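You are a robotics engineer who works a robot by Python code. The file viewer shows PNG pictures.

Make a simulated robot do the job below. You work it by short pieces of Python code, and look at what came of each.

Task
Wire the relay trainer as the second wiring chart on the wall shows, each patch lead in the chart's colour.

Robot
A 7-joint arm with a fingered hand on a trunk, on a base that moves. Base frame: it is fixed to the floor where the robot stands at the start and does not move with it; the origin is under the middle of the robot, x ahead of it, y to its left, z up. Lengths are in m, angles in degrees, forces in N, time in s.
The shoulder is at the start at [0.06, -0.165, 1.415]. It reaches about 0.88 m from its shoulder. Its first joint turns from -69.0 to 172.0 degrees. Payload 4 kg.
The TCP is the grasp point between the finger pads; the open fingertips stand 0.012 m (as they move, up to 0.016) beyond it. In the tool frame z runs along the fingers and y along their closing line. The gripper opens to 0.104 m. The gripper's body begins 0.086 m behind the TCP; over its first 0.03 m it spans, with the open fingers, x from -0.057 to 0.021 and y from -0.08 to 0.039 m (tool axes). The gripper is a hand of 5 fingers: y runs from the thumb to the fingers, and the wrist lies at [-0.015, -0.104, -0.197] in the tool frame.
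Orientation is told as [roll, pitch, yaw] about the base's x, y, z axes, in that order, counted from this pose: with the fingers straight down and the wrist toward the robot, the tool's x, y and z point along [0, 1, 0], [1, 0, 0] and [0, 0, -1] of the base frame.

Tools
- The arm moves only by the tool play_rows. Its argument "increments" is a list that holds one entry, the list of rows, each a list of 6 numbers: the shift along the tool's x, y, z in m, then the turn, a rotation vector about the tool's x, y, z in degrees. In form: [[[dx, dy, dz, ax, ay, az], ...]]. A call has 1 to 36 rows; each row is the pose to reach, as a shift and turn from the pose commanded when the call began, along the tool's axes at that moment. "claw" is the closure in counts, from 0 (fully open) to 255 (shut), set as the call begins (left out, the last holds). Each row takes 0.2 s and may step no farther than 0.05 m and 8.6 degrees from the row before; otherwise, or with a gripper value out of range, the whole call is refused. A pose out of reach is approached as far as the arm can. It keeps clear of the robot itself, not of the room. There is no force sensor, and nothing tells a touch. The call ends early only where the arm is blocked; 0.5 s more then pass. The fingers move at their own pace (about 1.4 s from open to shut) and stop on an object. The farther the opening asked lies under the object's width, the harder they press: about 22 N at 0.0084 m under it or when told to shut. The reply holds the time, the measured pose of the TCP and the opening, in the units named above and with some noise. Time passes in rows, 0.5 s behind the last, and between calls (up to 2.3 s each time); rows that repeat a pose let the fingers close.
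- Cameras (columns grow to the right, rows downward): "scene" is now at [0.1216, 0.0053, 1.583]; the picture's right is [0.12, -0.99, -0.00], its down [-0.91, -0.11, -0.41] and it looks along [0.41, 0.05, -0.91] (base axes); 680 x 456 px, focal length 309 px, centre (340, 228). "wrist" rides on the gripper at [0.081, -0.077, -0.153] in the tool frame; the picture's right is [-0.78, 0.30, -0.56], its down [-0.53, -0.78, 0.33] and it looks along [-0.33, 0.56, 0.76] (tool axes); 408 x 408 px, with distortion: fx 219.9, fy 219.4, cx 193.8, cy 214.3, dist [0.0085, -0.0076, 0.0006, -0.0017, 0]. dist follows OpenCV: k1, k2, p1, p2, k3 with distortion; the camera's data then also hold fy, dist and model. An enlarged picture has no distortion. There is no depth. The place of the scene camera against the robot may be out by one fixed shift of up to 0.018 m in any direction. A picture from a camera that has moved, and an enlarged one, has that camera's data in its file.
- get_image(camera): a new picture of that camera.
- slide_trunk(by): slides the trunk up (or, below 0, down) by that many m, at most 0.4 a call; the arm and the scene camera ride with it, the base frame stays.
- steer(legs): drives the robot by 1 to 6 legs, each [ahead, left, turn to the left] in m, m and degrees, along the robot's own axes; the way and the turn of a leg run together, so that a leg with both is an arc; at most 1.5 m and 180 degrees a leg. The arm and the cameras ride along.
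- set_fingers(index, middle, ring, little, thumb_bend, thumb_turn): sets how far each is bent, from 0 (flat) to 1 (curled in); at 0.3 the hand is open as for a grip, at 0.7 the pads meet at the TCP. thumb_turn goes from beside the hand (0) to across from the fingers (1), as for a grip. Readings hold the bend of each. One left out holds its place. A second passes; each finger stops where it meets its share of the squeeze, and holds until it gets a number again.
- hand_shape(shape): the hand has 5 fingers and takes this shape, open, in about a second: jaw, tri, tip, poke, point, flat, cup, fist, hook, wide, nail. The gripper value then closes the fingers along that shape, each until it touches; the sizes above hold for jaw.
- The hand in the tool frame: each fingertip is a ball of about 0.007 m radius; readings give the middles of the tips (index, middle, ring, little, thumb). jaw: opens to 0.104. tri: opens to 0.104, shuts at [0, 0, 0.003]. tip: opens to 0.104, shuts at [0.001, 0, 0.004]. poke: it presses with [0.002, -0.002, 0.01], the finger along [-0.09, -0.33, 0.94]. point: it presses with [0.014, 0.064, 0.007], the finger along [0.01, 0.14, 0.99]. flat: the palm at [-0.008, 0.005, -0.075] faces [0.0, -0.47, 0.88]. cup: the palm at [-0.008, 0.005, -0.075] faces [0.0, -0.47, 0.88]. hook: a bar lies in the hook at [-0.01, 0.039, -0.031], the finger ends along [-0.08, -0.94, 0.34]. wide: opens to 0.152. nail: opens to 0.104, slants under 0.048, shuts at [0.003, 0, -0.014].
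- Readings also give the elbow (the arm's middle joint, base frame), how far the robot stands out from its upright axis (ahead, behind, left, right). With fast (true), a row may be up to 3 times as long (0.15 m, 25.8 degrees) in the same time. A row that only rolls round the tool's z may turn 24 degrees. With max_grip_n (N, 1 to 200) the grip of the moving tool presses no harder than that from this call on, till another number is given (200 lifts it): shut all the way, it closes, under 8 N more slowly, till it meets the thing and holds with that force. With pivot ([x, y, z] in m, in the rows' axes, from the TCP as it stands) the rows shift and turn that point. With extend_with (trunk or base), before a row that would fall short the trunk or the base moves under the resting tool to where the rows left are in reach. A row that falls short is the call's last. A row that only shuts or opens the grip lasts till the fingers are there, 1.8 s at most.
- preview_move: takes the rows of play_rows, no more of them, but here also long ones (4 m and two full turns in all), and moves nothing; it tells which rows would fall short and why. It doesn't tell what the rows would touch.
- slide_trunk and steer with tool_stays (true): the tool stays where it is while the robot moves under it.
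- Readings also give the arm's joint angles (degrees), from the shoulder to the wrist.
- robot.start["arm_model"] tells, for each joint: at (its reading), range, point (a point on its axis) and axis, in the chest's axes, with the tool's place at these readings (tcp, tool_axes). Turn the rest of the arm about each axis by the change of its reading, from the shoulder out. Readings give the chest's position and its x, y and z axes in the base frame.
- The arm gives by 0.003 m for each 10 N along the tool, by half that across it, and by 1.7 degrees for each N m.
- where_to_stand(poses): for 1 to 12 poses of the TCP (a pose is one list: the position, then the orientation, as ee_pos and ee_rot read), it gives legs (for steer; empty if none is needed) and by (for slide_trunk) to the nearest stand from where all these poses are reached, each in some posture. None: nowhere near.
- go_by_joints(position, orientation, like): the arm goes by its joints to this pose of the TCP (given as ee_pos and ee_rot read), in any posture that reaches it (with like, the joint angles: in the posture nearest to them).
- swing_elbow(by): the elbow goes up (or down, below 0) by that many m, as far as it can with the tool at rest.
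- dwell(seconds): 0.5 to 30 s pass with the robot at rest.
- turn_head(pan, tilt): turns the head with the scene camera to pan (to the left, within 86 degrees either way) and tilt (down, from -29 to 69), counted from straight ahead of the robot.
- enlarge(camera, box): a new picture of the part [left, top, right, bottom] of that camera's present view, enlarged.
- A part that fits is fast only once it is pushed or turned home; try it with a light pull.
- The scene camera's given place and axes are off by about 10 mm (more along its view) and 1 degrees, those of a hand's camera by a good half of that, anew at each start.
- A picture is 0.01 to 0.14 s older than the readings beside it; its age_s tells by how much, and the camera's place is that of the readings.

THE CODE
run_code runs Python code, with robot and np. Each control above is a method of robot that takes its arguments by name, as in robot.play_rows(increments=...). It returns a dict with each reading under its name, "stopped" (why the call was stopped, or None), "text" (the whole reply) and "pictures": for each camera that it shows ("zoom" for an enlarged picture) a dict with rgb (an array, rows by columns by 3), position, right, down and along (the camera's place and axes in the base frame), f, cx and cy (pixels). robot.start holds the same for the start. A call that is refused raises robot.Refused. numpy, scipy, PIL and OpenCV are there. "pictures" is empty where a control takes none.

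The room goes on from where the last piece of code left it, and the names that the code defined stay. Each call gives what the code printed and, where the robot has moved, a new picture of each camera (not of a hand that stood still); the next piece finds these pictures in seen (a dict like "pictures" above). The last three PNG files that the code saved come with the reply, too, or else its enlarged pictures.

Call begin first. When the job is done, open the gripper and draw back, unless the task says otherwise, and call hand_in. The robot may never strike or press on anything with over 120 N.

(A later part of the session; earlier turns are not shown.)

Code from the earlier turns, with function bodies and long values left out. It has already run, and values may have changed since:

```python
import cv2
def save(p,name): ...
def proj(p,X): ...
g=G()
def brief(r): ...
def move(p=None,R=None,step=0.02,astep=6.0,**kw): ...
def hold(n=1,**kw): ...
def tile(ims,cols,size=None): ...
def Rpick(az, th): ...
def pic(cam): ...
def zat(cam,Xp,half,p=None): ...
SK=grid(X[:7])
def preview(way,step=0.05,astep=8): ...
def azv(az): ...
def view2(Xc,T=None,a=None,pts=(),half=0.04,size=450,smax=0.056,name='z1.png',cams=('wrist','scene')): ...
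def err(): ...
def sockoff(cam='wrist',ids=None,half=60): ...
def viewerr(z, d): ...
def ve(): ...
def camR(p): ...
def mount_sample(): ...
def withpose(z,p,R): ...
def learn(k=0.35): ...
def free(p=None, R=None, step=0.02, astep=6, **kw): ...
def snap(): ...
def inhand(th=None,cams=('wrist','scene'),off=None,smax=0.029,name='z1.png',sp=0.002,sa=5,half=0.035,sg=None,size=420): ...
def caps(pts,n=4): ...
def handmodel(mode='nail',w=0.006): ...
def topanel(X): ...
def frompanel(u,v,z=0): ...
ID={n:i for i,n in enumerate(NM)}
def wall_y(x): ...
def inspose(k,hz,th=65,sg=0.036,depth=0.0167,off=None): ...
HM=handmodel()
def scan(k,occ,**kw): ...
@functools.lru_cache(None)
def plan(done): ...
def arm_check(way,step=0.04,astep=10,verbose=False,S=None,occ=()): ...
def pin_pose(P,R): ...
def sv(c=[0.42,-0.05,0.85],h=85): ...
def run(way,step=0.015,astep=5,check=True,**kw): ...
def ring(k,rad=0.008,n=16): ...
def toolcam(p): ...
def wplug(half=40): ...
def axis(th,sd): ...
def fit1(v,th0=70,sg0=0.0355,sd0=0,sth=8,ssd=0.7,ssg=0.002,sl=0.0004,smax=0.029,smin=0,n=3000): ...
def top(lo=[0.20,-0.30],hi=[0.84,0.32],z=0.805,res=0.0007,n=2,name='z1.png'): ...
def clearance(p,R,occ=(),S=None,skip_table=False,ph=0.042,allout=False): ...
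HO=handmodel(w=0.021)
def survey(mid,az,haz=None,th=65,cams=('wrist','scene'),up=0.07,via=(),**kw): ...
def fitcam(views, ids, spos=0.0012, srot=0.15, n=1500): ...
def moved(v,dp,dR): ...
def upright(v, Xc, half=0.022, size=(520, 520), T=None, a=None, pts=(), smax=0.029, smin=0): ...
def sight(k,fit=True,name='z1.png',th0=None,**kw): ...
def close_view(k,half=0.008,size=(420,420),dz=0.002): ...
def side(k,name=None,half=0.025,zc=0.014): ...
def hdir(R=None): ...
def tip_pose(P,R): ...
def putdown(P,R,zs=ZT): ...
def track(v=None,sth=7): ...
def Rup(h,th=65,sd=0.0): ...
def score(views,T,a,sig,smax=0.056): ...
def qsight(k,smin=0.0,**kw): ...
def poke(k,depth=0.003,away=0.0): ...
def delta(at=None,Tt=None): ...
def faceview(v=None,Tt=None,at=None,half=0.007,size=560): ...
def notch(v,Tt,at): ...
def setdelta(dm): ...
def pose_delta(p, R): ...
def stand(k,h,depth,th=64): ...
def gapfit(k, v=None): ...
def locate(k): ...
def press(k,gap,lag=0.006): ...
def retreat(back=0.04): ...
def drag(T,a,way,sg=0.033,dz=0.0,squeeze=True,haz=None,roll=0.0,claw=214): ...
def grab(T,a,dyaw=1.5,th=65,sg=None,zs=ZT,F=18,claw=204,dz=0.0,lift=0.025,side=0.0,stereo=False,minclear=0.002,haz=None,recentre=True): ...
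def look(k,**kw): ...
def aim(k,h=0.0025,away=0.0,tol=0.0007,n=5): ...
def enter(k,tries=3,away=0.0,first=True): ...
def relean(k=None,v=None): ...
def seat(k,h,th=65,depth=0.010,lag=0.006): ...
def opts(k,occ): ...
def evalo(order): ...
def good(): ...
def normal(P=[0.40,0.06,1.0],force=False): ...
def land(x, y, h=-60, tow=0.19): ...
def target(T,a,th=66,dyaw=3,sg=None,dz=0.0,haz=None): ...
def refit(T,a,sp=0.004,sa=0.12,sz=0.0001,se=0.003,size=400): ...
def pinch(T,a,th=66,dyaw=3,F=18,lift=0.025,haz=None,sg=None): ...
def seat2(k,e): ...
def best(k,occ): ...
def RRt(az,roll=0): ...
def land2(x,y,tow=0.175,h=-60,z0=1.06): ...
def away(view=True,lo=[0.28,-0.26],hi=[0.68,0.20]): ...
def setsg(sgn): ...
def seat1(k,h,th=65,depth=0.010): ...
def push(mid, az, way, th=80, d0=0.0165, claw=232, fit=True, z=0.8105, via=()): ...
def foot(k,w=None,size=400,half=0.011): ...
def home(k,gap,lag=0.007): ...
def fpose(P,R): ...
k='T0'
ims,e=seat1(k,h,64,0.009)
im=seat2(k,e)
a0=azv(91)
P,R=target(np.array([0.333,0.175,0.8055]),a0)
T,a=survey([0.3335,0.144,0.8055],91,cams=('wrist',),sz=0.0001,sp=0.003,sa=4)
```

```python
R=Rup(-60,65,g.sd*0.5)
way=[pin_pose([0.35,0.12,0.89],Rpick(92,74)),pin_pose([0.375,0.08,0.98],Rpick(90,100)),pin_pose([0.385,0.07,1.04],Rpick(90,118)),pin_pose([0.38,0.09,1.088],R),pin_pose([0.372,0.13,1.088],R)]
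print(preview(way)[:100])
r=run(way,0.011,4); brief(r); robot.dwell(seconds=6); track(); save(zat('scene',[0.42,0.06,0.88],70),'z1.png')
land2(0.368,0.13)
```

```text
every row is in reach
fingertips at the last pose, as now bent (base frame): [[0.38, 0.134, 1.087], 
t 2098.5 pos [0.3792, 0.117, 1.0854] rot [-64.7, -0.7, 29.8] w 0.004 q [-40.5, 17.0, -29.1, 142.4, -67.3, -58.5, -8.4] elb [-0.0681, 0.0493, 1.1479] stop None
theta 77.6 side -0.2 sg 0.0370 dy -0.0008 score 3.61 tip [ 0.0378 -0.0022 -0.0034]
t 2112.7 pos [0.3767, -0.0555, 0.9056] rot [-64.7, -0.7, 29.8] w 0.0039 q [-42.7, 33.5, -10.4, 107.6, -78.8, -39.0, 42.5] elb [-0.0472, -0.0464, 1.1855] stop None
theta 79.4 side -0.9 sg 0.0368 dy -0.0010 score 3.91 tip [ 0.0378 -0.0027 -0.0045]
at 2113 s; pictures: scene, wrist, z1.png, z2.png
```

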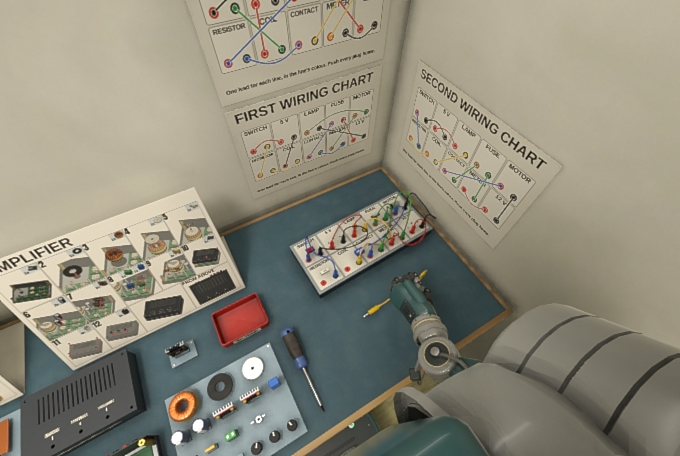

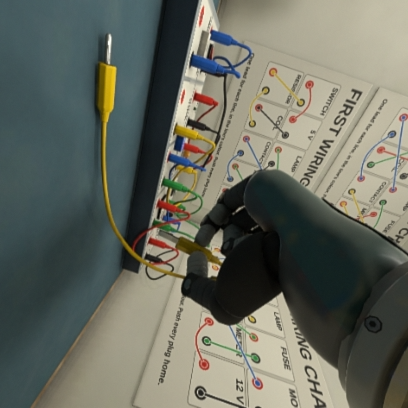

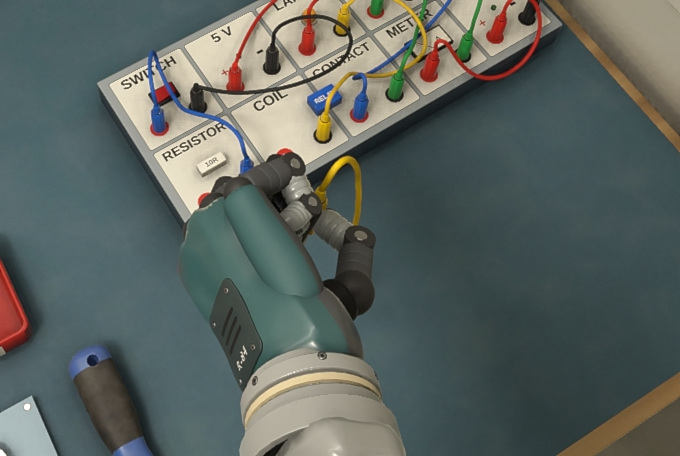

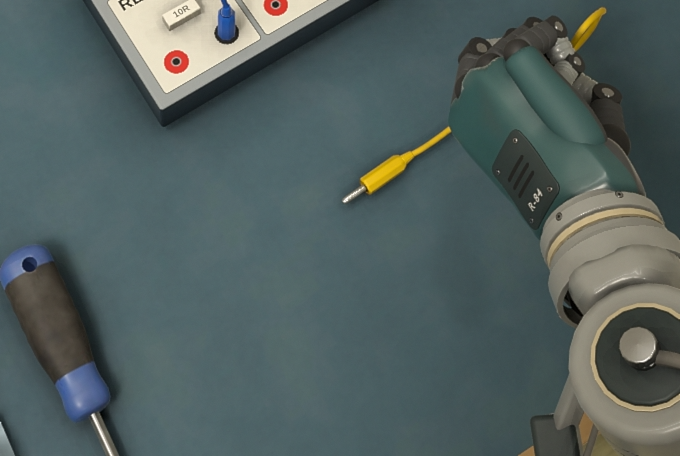

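```python
k='B2'; h=-70; R=Rup(h,68,g.sd*0.5); S=SK[ID[k]]
print(clearance(*pin_pose(S+[0,0,0.033],Rup(h,68,g.sd)),g.occ,HM,False,allout=True),clearance(*pin_pose(S+[0,0,0.0265],Rup(h,65,g.sd)),g.occ,HM,False,allout=True))
way=[pin_pose([0.44,0.01,0.94],R),pin_pose(S+[-0.005,0,0.11],R),pin_pose(S+[0,0,0.085],R),pin_pose(S+[0,0,0.06],R)]
print(arm_check(way,occ=g.occ))
r=run(way,0.008); brief(r); v=track()
im=side(k,half=0.035,zc=0.02); save(im,'z1.png')
```

```text
[('B1', 12, 35), ('B3', 23, 12), ('box', 24, 12), ('table', 24, 75)] [('B1', 10, 36), ('box', 17, 12), ('res', 20, 9), ('B3', 22, 12)]
ik True q end [-14.  13. -20.  92. -73. -49.  20.] elbow-wall 0.266 worst (0.0276, 'B1', 9, array([0.517, 0.042, 0.892]))
(True, np.float64(0.2655480098101753), (0.0276, 'B1', 9, array([0.517, 0.042, 0.892])))
t 2120.2 pos [0.5169, 0.0419, 0.8934] rot [-67.9, -0.7, 20.2] w 0.0039 q [-13.4, 13.8, -21.1, 92.5, -72.3, -50.2, 19.8] elb [0.0723, 0.0616, 1.0781] stop None
theta 79.1 side -1.1 sg 0.0360 dy -0.0006 score 2.87 tip [ 0.037  -0.0025 -0.0045]
at 2120 s; pictures: scene, wrist, z1.png
```

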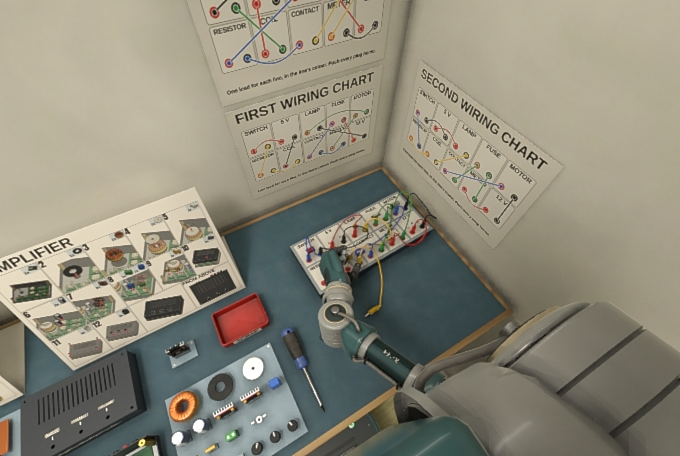

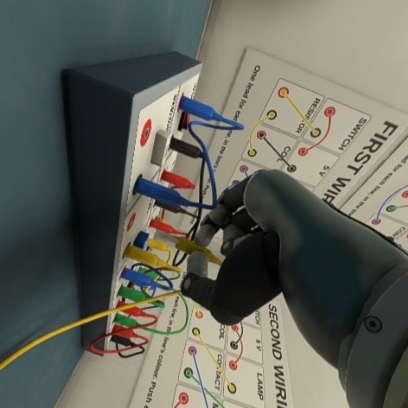

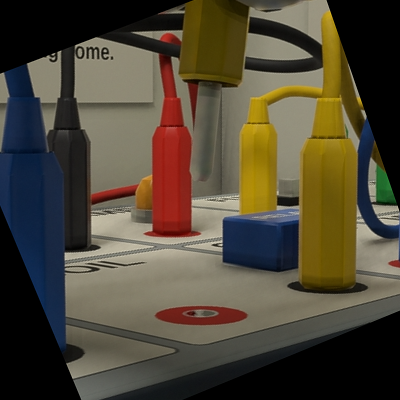

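```python
ok=enter(k,3); print(ok); save(tile(g.ims,3,(400,400)),'z1.png')
```

```text
B2 tip: away -3.7 right 0.2 up 25.3 | th 78.9 sg 36.0 | tilt away -9.9 right -4.6 | lag -0.0 |  2.91
     lean: model 11.2 seen 5.8 -> th 74.1 sd 1.4 away -0.3
  B2 tip: away -1.0 right -0.1 up 6.0 | th 75.0 sg 37.0 | tilt away -5.1 right -5.8 | lag -1.0 |  3.52
     lean: model 5.9 seen 5.3 -> th 74.4 sd 2.4 away -0.6
  B2 tip: away 1.6 right -0.7 up 2.5 | th 72.7 sg 37.0 | tilt away -2.8 right -5.2 | lag -0.8 |  3.70
     lean: model 3.5 seen 5.6 -> th 74.5 sd 1.8 away 0.3
  B2 tip: away -1.8 right -0.7 up -2.6 | th 77.9 sg 36.8 | tilt away -7.8 right -7.1 | lag -1.4 |  4.04
IN
     lean: model 8.7 seen 6.6 -> th 76.1 sd 3.0 away -0.5
True
at 2124 s; pictures: scene, wrist, z1.png
```

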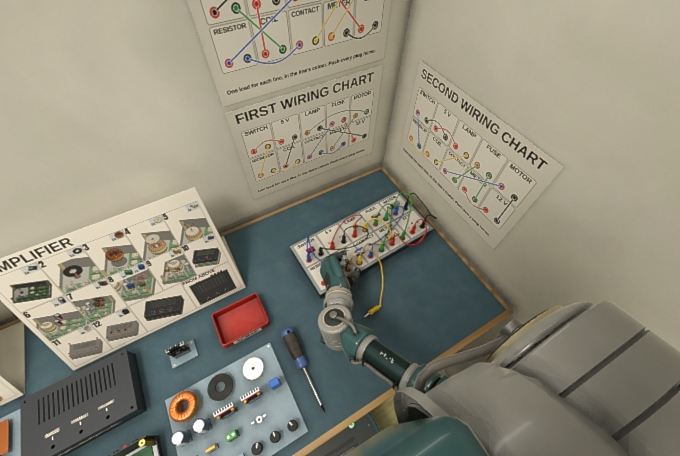

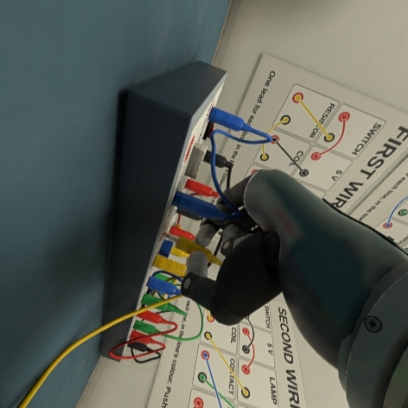

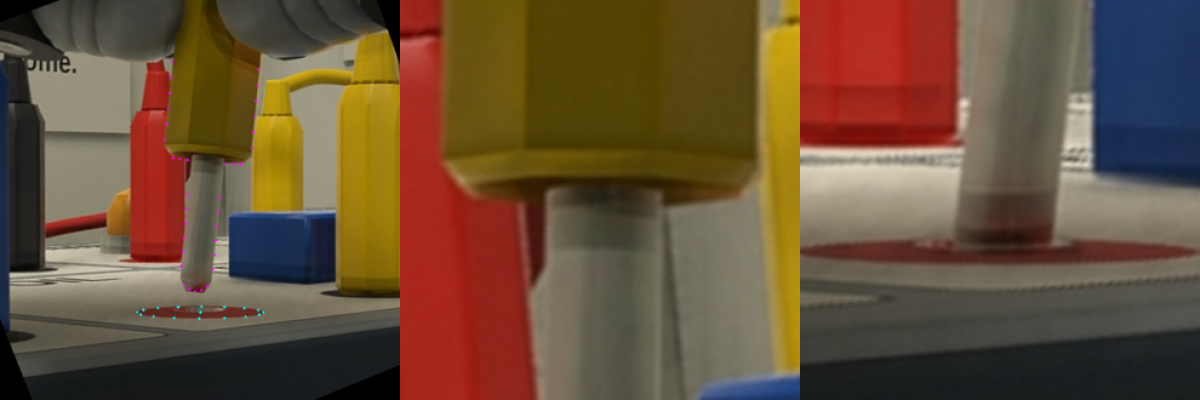

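```python
ims,e=seat1(k,h,65,0.0092); brief(g.r); save(tile(ims,2),'z1.png')
```

```text
clear [('B1', 10, 35), ('res', 22, 7), ('box', 23, 0), ('B3', 26, 12)]
  B2 tip: away 1.4 right 0.0 up -3.1 | th 64.6 sg 36.3 | tilt away 0.6 right 0.5 | lag -0.3 |  4.11
  err [ 0.6 -0.1  2.8]
t 2127.0 pos [0.5181, 0.0464, 0.8605] rot [-65.0, 3.1, 20.1] w 0.0024 q [-11.2, 12.3, -20.9, 87.1, -69.0, -48.7, 18.1] elb [0.0855, 0.075, 1.0804] stop None
at 2127 s; pictures: scene, wrist, z1.png
```

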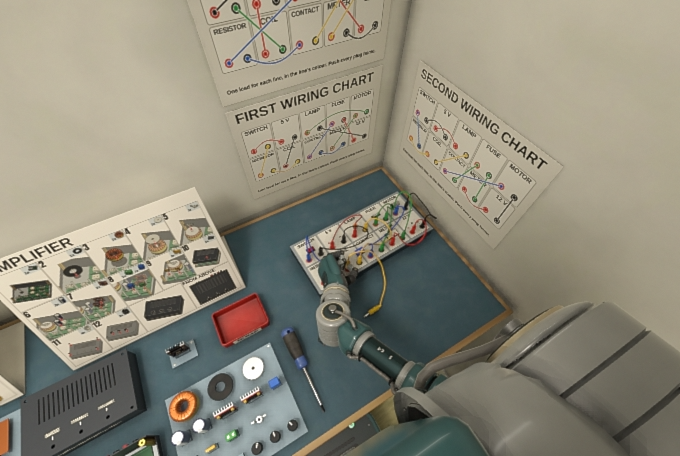

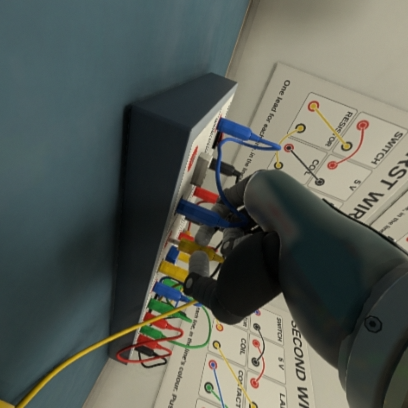

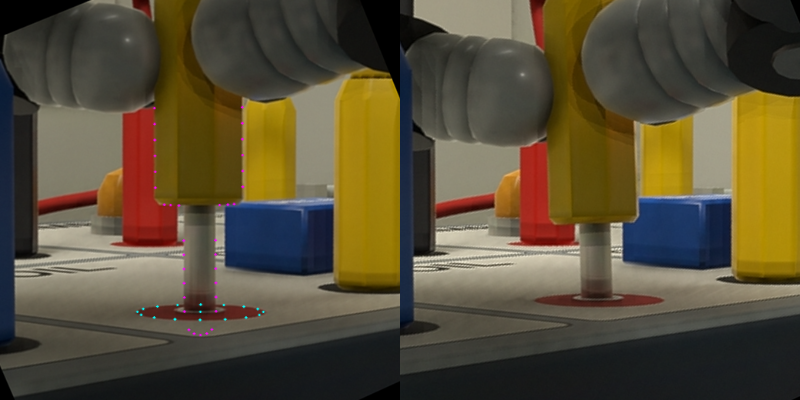

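```python
move(g.p+g.sv*0.0012+[0,0,-0.0008],step=0.001,tol=0.012); hold(2); e,_=err(); print(e); save(side(k),'z1.png')
```

```text
[ 1.  -0.2  0.7]
at 2128 s; pictures: scene, wrist, z1.png
```

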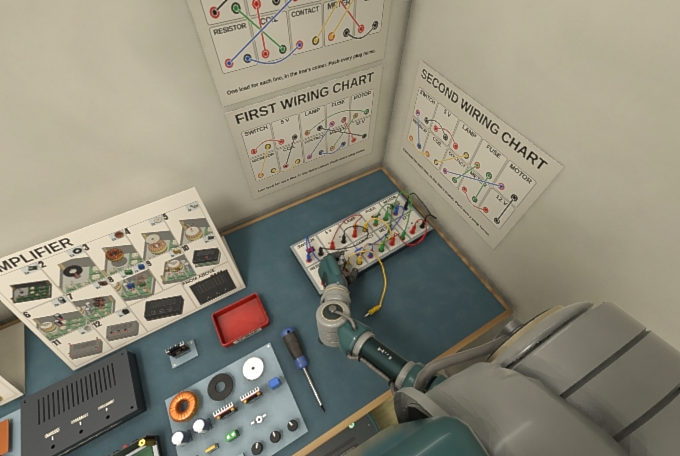

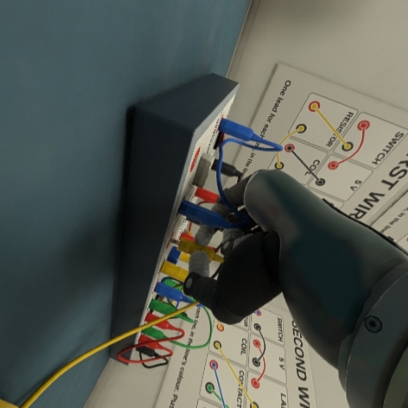

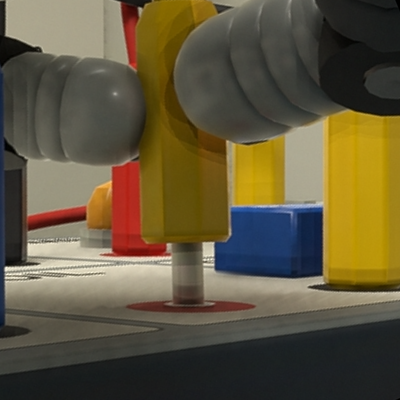

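```python
im=seat2(k,e); save(im,'z2.png'); home(k,0.0079)
```

```text
press start offset [-0.3 -0.1  0.2]
  pressed (array([ 2.3, -0.3,  8.6]), array([ 0.1, -0.5,  0.1]))
at 2145 s; pictures: scene, wrist, z2.png, z1.png
```

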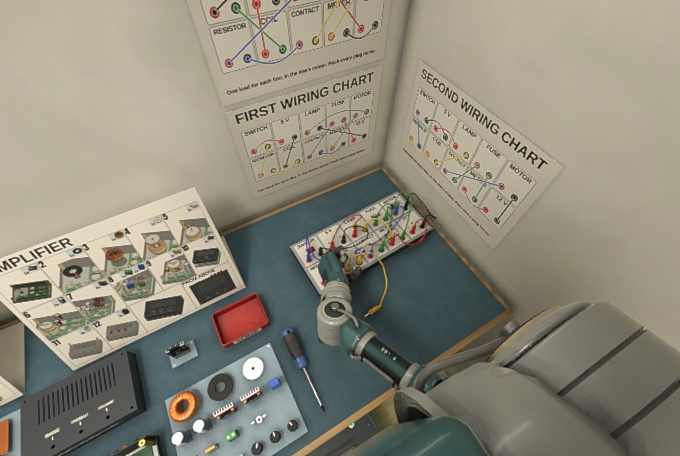

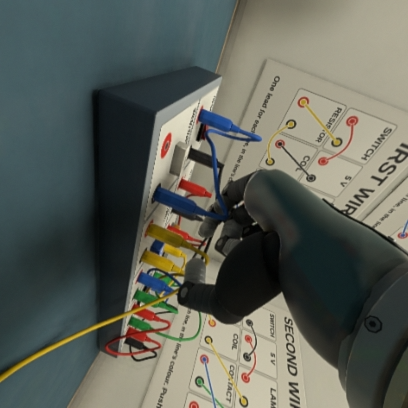

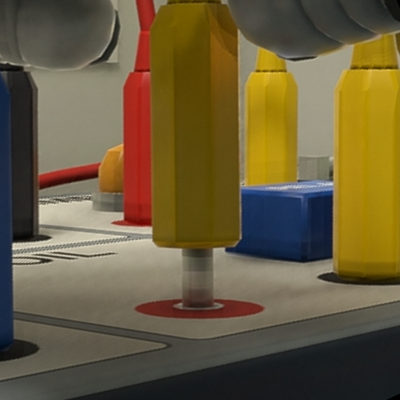

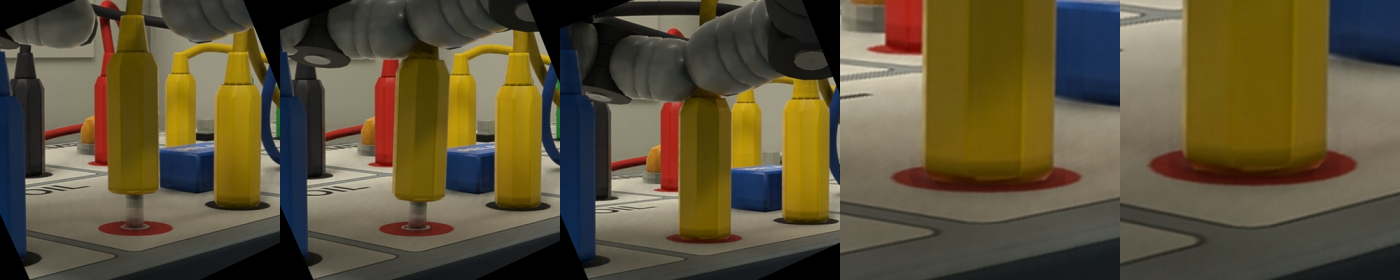

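```python
free(g.p-hdir()*0.004+[0,0,0.022],step=0.008); away(lo=[0.28,-0.20],hi=[0.68,0.26])
```

```text
t 2152.8 pos [0.4308, -0.0348, 0.9878] rot [-10.1, -0.3, -0.1] w 0.0213 q [-28.4, 29.0, 16.0, 126.9, 20.6, -64.6, 4.0] elb [0.0079, -0.0324, 1.1417] stop None
t 2155.4 pos [0.3383, -0.108, 0.9647] rot [14.7, -0.1, 0.0] w 0.0213 q [-49.0, 35.0, 37.5, 110.2, 78.0, -50.1, -23.4] elb [-0.0651, -0.0691, 1.2175] stop None
at 2155 s; pictures: scene, wrist, z1.png
```

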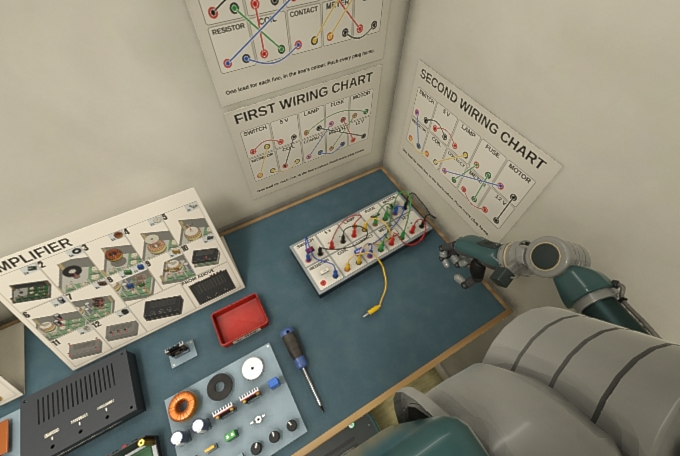

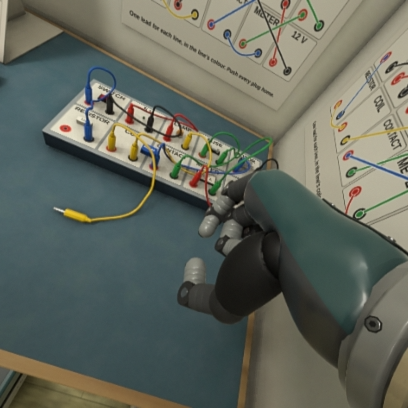

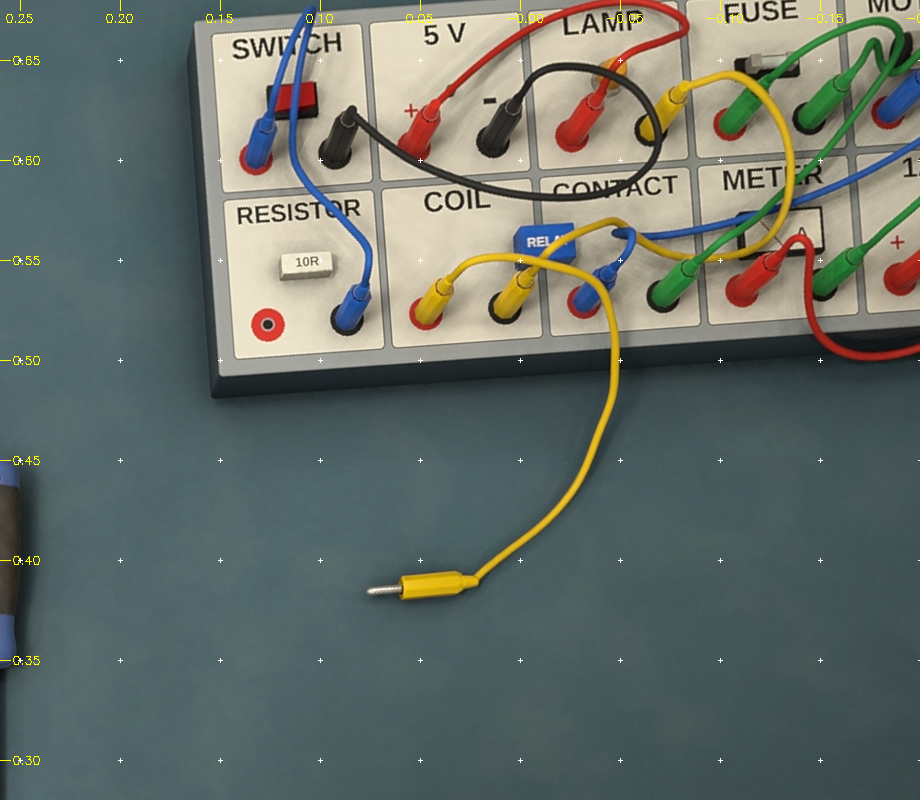

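```python
T,a=survey([0.387,0.046,0.8055],95,cams=('wrist',),sz=0.0002,sp=0.003,sa=4)
grab(T,a,th=66,dyaw=3); print(good())
```

```text
ik True q end [-34.  30.  16.  97.  79. -46. -32.] elbow-wall 0.229 worst (0.0663, 'table', 0, array([0.366, 0.002, 0.861]))
t 2158.1 pos [0.3667, -0.0008, 0.8637] rot [25.1, -0.3, 5.0] w 0.0213 q [-34.3, 29.4, 16.6, 97.4, 78.8, -45.9, -32.0] elb [-0.0161, -0.0348, 1.1545] stop None
tip [0.3855 0.076  0.8055] pinch [0.389  0.0402 0.8055] az 95.6 el -0.0 [4.24]
clear [('box', 40, 7), ('B2', 58, 7), ('B3', 63, 7), ('B4', 69, 46)]
recentre [1.4 0.7 0. ] az 96.3 [4.57]
down (array([-0.6, -0.4,  0.3]), array([-0.1, -0.2,  0.1]))
shut (array([-0. ,  0.2, -1. ]), array([-0.2, -0.2,  0.1])) 0.0068
width 0.0046 [0.0039, 0.0073, -0.0129] [0.0031, -0.0131, -0.0147]
theta 66.8 side -0.7 sg 0.0357 dy -0.0001 score 4.80 tip [ 0.0345 -0.0017  0.0027]
hold: width 0.0046 tips gap 0.0204 lean seen -0.23481942585913276 model 0.2
True
at 2168 s; pictures: scene, wrist, z1.png
```

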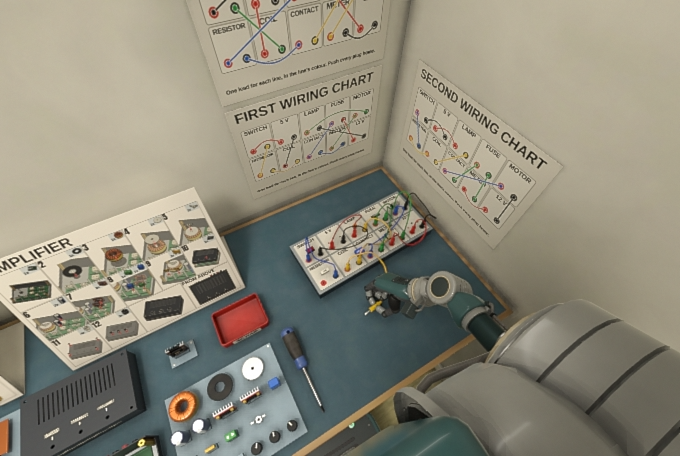

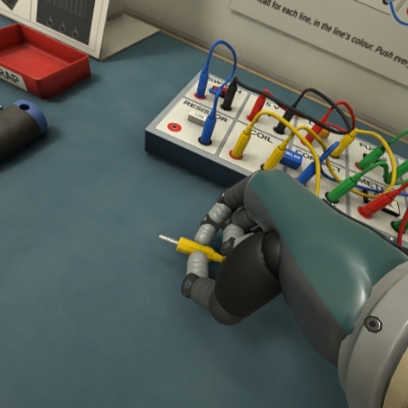

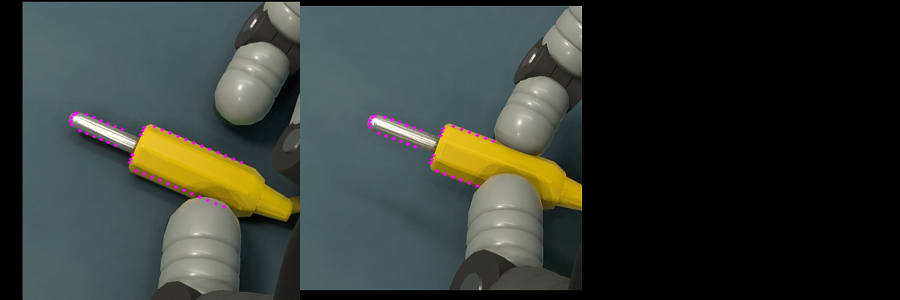

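```python
k='B0'; S=SK[ID[k]]; ims=[]
for hh in (-35,-40,-45,-50,-55):
    print(hh,clearance(*pin_pose(S+[0,0,0.026],Rup(hh,65,g.sd)),g.occ,HM,False,allout=True))
h=-45; R=Rup(h,66,g.sd*0.7)
way=[pin_pose([0.395,0.045,0.88],Rpick(95,78)),pin_pose([0.41,0.06,0.95],Rpick(90,115)),pin_pose([0.43,0.09,0.965],R),pin_pose([0.48,0.13,0.95],R),pin_pose(S+[0,0,0.088],R)]
print(arm_check(way,occ=g.occ))
r=run(way,0.010,4); brief(r); track(); sv([0.48,0.07,0.87],55)
r=run([pin_pose(S+[0,0,0.06],R)],0.006); brief(r); track(); ims.append(side(k,half=0.035,zc=0.02))
save(tile(ims,2,(550,500)),'z1.png')
```

```text
-35 [('B1', 12, 14), ('box', 17, 12), ('res', 18, 0), ('table', 27, 75)]
-40 [('B1', 14, 13), ('box', 17, 12), ('res', 17, 0), ('table', 27, 75)]
-45 [('B1', 16, 13), ('res', 17, 0), ('box', 17, 12), ('table', 27, 75)]
-50 [('res', 16, 0), ('box', 17, 12), ('B1', 18, 13), ('table', 27, 75)]
-55 [('res', 15, 0), ('driver', 17, 75), ('box', 17, 12), ('B1', 19, 12)]
ik True q end [-23.   7. -12. 103. -62. -19.  -6.] elbow-wall 0.271 worst (0.0452, 'B1', 12, array([0.517, 0.122, 0.919]))
(True, np.float64(0.27094245911187337), (0.0452, 'B1', 12, array([0.517, 0.122, 0.919])))
t 2177.5 pos [0.5158, 0.1222, 0.9179] rot [-66.1, -0.4, 45.0] w 0.0044 q [-21.6, 13.1, -17.9, 103.4, -65.4, -26.0, 2.4] elb [0.0284, 0.0643, 1.0928] stop None
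theta 72.1 side 0.1 sg 0.0357 dy -0.0005 score 3.36 tip [ 0.0357 -0.0017 -0.0003]
t 2179.2 pos [0.517, 0.1233, 0.8897] rot [-66.1, -0.6, 44.9] w 0.0044 q [-19.8, 13.6, -19.6, 97.2, -74.9, -25.8, 13.8] elb [0.0371, 0.0663, 1.0923] stop None
theta 73.3 side -0.6 sg 0.0357 dy -0.0005 score 3.79 tip [ 0.0359 -0.0021 -0.001 ]
at 2179 s; pictures: scene, wrist, z1.png
```

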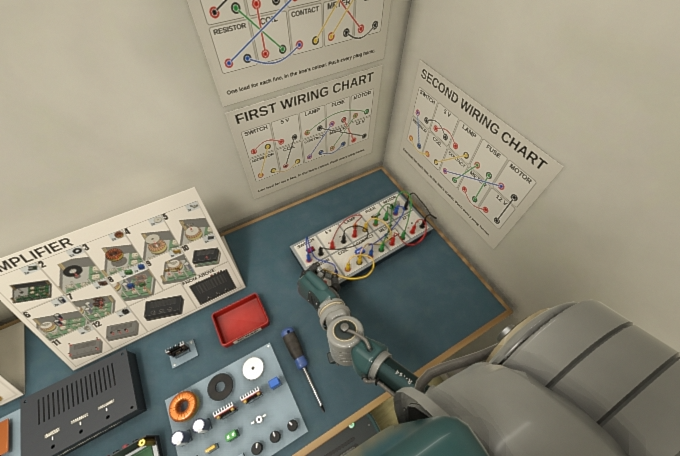

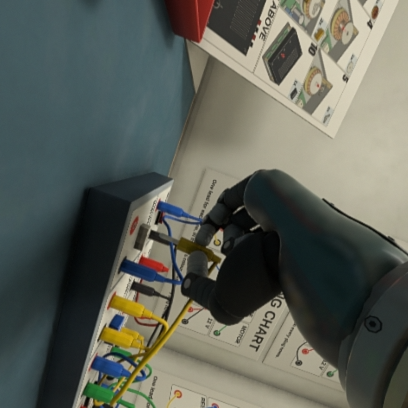

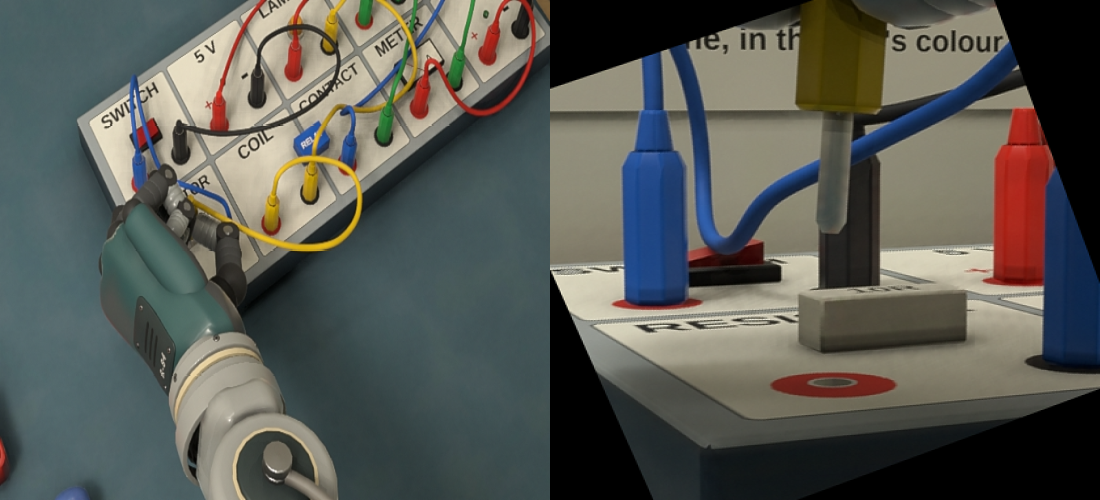

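```python
ok=enter(k,3); print(ok); save(tile(g.ims,3,(400,400)),'z1.png')
```

```text
B0 tip: away -0.5 right -0.2 up 22.1 | th 73.1 sg 35.7 | tilt away -6.3 right -3.0 | lag -1.9 |  3.90
     lean: model 5.8 seen 0.1 -> th 73.1 sd -0.7 away -0.5
  B0 tip: away -1.4 right 0.7 up 8.3 | th 72.7 sg 35.5 | tilt away -6.0 right -3.0 | lag -1.8 |  3.49
     lean: model 5.5 seen None -> th 72.7 sd -0.7 away -1.4
  B0 tip: away 1.1 right 0.7 up 1.9 | th 71.5 sg 35.8 | tilt away -4.5 right -2.9 | lag -2.0 |  3.39
     lean: model 4.0 seen -10.1 -> th 71.5 sd -0.7 away 1.1
  B0 tip: away 2.2 right -0.5 up 3.1 | th 71.3 sg 35.8 | tilt away -4.3 right -2.9 | lag -1.2 |  3.53
     lean: model 3.7 seen -9.2 -> th 71.3 sd -0.7 away 2.2
  B0 tip: away -1.0 right -0.5 up 2.4 | th 71.5 sg 35.9 | tilt away -4.5 right -2.9 | lag -1.3 |  3.46
     lean: model 4.0 seen -10.4 -> th 71.5 sd -0.7 away -1.0
  B0 tip: away -1.5 right -0.2 up 2.2 | th 71.9 sg 35.9 | tilt away -4.8 right -3.2 | lag -1.6 |  3.59
     lean: model 4.3 seen -10.4 -> th 71.9 sd -0.7 away -1.5
  B0 tip: away -0.4 right 0.2 up 3.2 | th 71.3 sg 35.8 | tilt away -4.3 right -2.9 | lag -0.7 |  3.36
     lean: model 3.7 seen -10.0 -> th 71.3 sd -0.7 away -0.4
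  B0 tip: away 0.2 right -0.5 up -1.4 | th 74.7 sg 35.7 | tilt away -7.9 right -3.4 | lag -0.0 |  3.73
IN
     lean: model 7.4 seen 3.3 -> th 71.1 sd 0.9 away 2.7
True
at 2187 s; pictures: scene, wrist, z1.png
```

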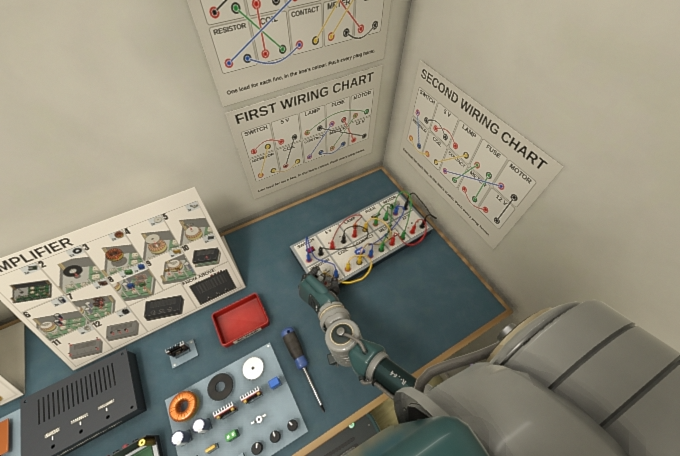

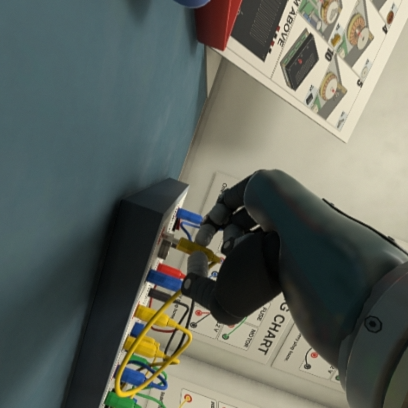

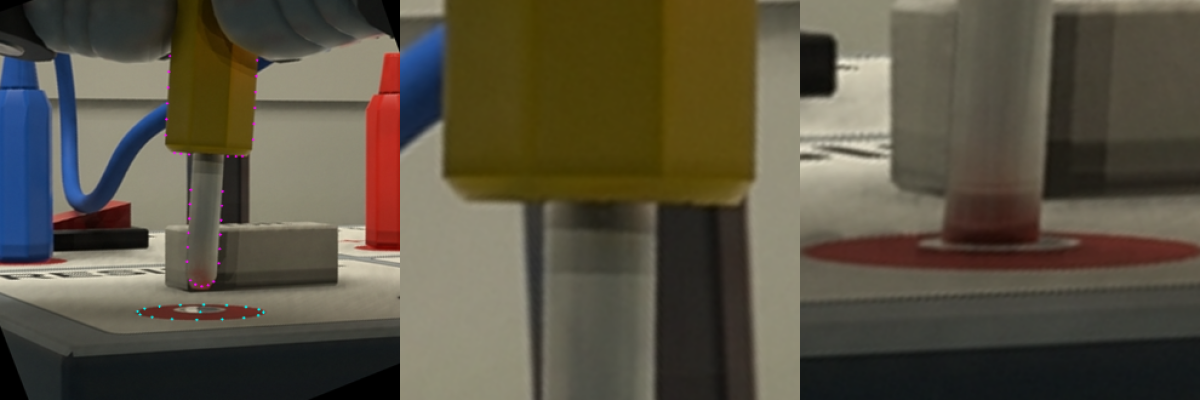

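```python
ims,e=seat1(k,h,64,0.0095); brief(g.r); save(tile(ims,2),'z1.png')
```

```text
clear [('B1', 20, 13), ('res', 22, 0), ('box', 22, 0), ('table', 38, 75)]
  B0 tip: away -0.4 right -0.0 up -4.8 | th 64.1 sg 34.6 | tilt away -0.1 right 0.0 | lag -1.2 |  3.63
  err [-0.1  0.2 -0.5]
t 2190.5 pos [0.5137, 0.1254, 0.8559] rot [-64.1, 0.7, 45.0] w 0.001 q [-18.4, 12.2, -19.6, 91.3, -78.3, -24.2, 18.0] elb [0.0465, 0.074, 1.0862] stop None
at 2191 s; pictures: scene, wrist, z1.png
```

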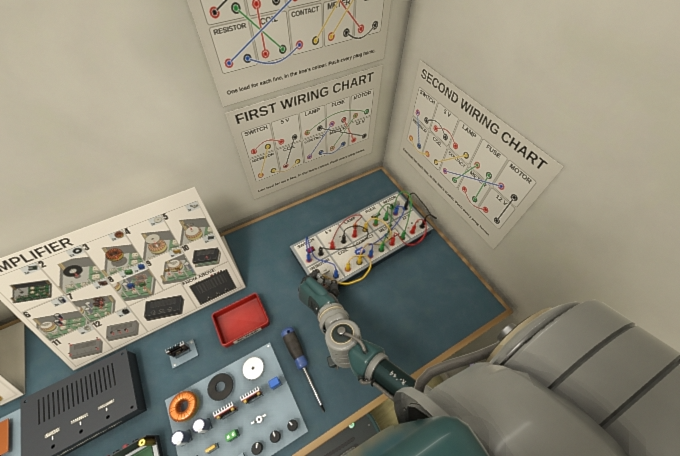

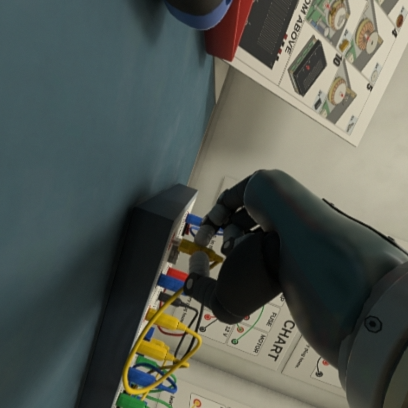

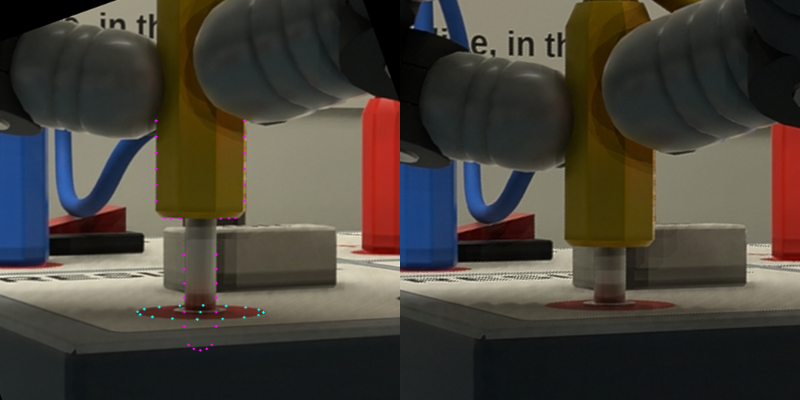

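```python
im=seat2(k,e); save(im,'z2.png'); home(k,0.0072)
```

```text
press start offset [ 0.3  0.  -0.2]
  pressed (array([2.1, 1.2, 6.7]), array([-0.1, -0.5,  0.3]))
at 2208 s; pictures: scene, wrist, z2.png, z1.png
```

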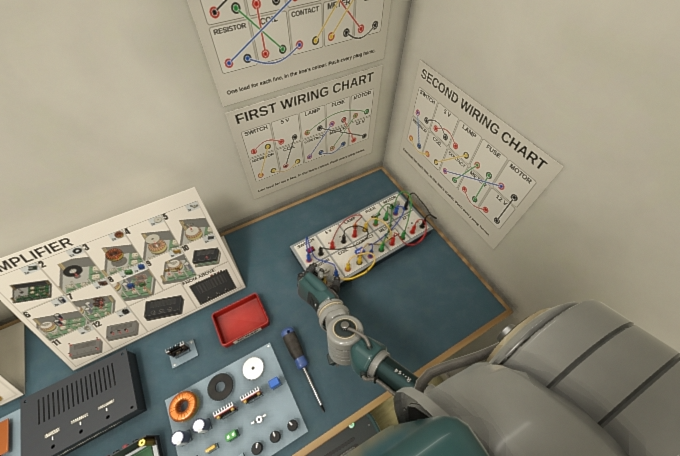

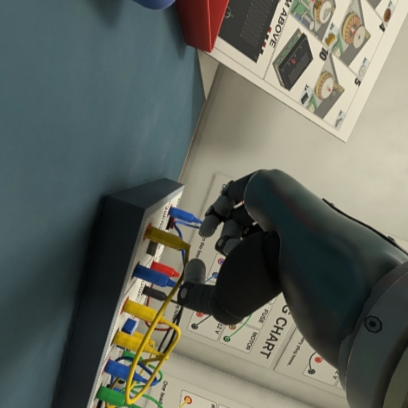

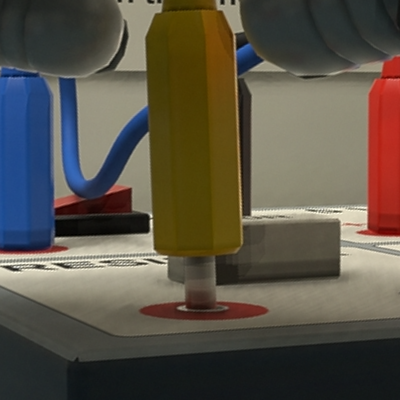

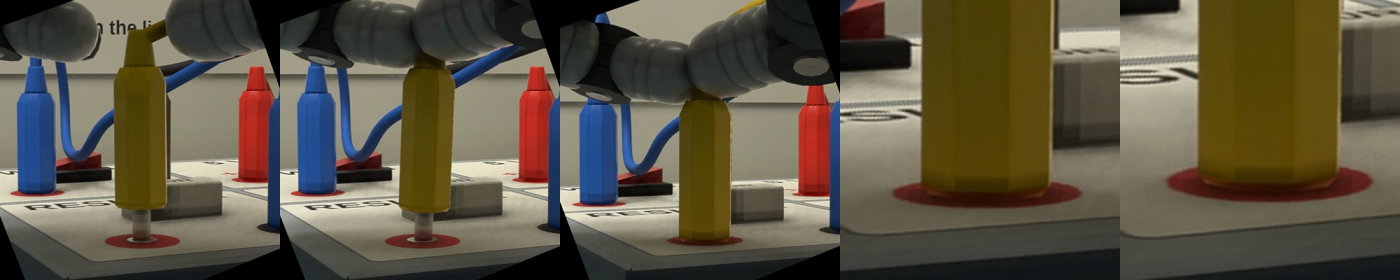

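```python
free(g.p-hdir()*0.02+[0,0,0.025],step=0.008); free(g.p-hdir()*0.04+[0,0,0.03],step=0.012)
def enh(f,gm=0.65): return np.clip((f/255.0)**gm*255,0,255).astype(np.uint8)
def label(im,t):
    im=np.ascontiguousarray(im); cv2.putText(im,t,(5,22),cv2.FONT_HERSHEY_SIMPLEX,0.75,(255,0,255),2); return im
R=Rup(-40,64,0); shots={}
way=[pin_pose([0.435,0.11,0.92],R),pin_pose([0.44,0.06,0.885],R)]
print(arm_check(way,S=HO,occ=g.occ)); r=run(way,0.012); brief(r)
w=pic('wrist'); print(w['position'])
ks=['B0','B1','B2','B3','B4','T0','T1','T2','T3','T4']
save(tile([label(enh(foot(j,w,280,0.012)),j) for j in ks],5,(280,280)),'z1.png')
```

```text
ik True q end [-33.  20.  -8. 102. -91. -12.  36.] elbow-wall 0.312 worst (0.0411, 'B1', 3, array([0.451, 0.051, 0.881]))
(True, np.float64(0.3123526094173702), (0.0411, 'B1', 3, array([0.451, 0.051, 0.881])))
t 2214.7 pos [0.4497, 0.0517, 0.8808] rot [-64.0, 0.0, 49.9] w 0.0213 q [-32.7, 20.9, -9.4, 101.7, -90.0, -13.5, 34.9] elb [-0.0263, 0.0199, 1.1277] stop None
[0.2622 0.1053 0.8727]
at 2215 s; pictures: scene, wrist, z1.png
```

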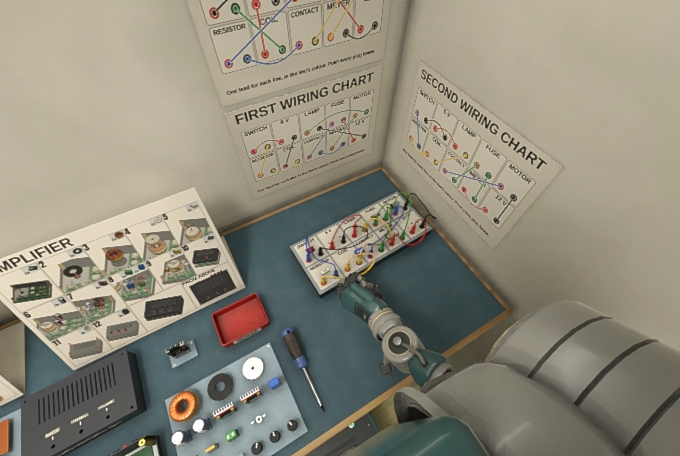

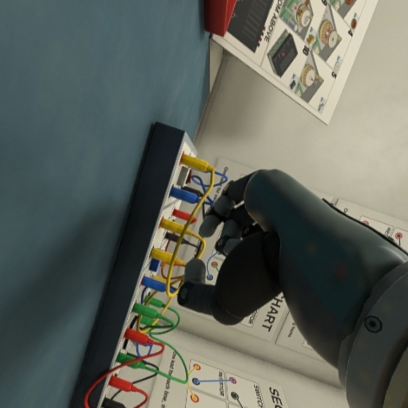

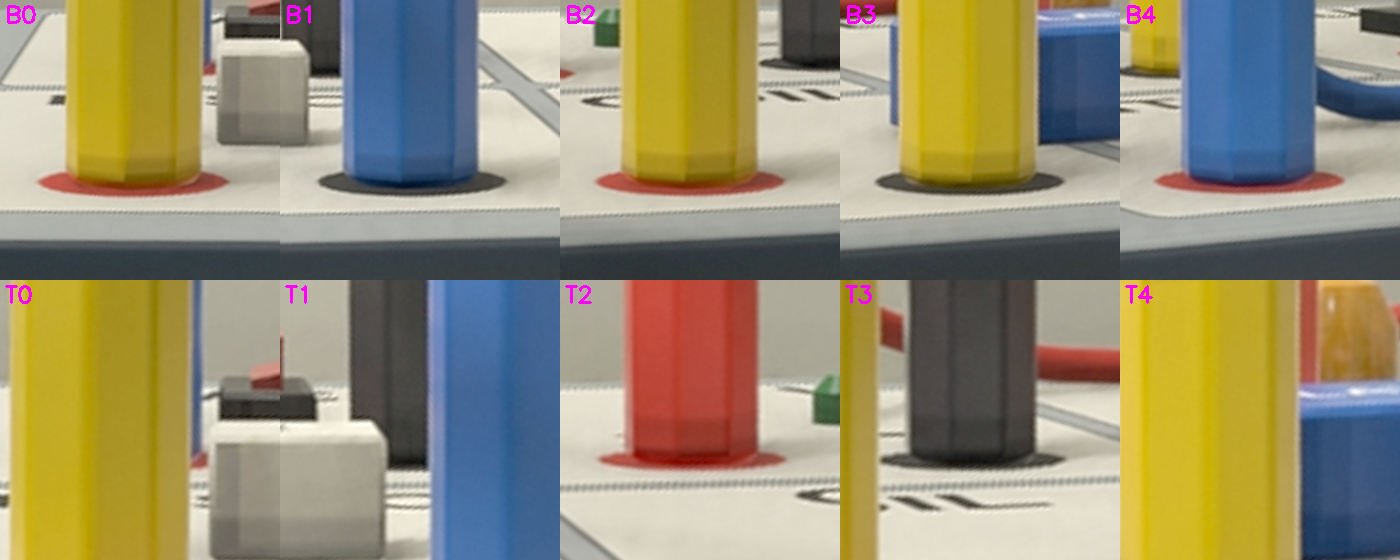

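```python
def visible(k,w):
    # how free the line of sight to the foot of plug k is from the other plugs
    c=w['position'][:2]; s=SK[ID[k]][:2]; d=s-c; L=np.linalg.norm(d); d/=L; m=1
    for j in g.occ:
        if j==k: continue
        q=SK[ID[j]][:2]-c; t=q@d
        if 0<t<L: m=min(m,abs(q[0]*d[1]-q[1]*d[0])*L/t-0.0055*L/t)
    uv=proj(w,SK[ID[k]][None])[0]
    return m if (uv.min()>15 and uv.max()<393) else -1
best={}
def collect(keys):
    w=pic('wrist')
    for j in keys:
        m=visible(j,w); d=np.linalg.norm(SK[ID[j]]-w['position'])
        if m>0.005:
            best.setdefault(j,[]).append((round(d,3),label(enh(foot(j,w,280,0.012)),j)))
need=['B5','B6','B7','B8','B9','T0','T1','T4','T5','T6','T7','T8','T9']
for P,hh in (([0.43,0.035,0.905],-40),([0.42,-0.02,0.905],-45),([0.42,-0.07,0.905],-50),([0.415,-0.115,0.905],-55)):
    way=[pin_pose(P,Rup(hh,64,0))]
    print(arm_check(way,S=HO,occ=g.occ)[1:]); r=run(way,0.012); collect(need)
print({j:[b[0] for b in v] for j,v in best.items()})
ims=[]
for j in need:
    if j in best: ims.append(sorted(best[j],key=lambda b:b[0])[0][1])
save(tile(ims,5,(280,280)),'z1.png')
```

```text
ik True q end [-36.  24.  -5. 106. -86. -12.  34.] elbow-wall 0.294 worst (0.0595, 'B2', 3, array([0.441, 0.026, 0.901]))
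(np.float64(0.293770045688023), (0.0595, 'B2', 3, array([0.441, 0.026, 0.901])))
ik True q end [-38.  26.  -1. 104. -90. -13.  44.] elbow-wall 0.279 worst (0.0652, 'B2', 5, array([ 0.436, -0.002,  0.901]))
(np.float64(0.27854384850521474), (0.0652, 'B2', 5, array([ 0.436, -0.002,  0.901])))
ik True q end [-38.  28.   3. 101. -88. -14.  46.] elbow-wall 0.268 worst (0.0699, 'B4', 7, array([ 0.429, -0.081,  0.901]))
(np.float64(0.2683822680968049), (0.0699, 'B4', 7, array([ 0.429, -0.081,  0.901])))
ik True q end [-38.  28.   7.  99. -86. -13.  48.] elbow-wall 0.266 worst (0.0728, 'B5', 6, array([ 0.427, -0.104,  0.901]))
(np.float64(0.26642889081142507), (0.0728, 'B5', 6, array([ 0.427, -0.104,  0.901])))
{'B5': [np.float64(0.307), np.float64(0.297), np.float64(0.279), np.float64(0.271)], 'B6': [np.float64(0.329), np.float64(0.314), np.float64(0.293), np.float64(0.281)], 'B7': [np.float64(0.353), np.float64(0.334), np.float64(0.311), np.float64(0.296)], 'B8': [np.float64(0.379), np.float64(0.358), np.float64(0.332), np.float64(0.314)], 'B9': [np.float64(0.408), np.float64(0.383), np.float64(0.356), np.float64(0.336)], 'T7': [np.float64(0.415)], 'T0': [np.float64(0.359), np.float64(0.361)], 'T4': [np.float64(0.36), np.float64(0.348)], 'T5': [np.float64(0.37), np.float64(0.355), np.float64(0.349)], 'T8': [np.float64(0.421)], 'T9': [np.float64(0.443), np.float64(0.418)], 'T1': [np.float64(0.352)], 'T6': [np.float64(0.357)]}
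at 2222 s; pictures: scene, wrist, z1.png
```

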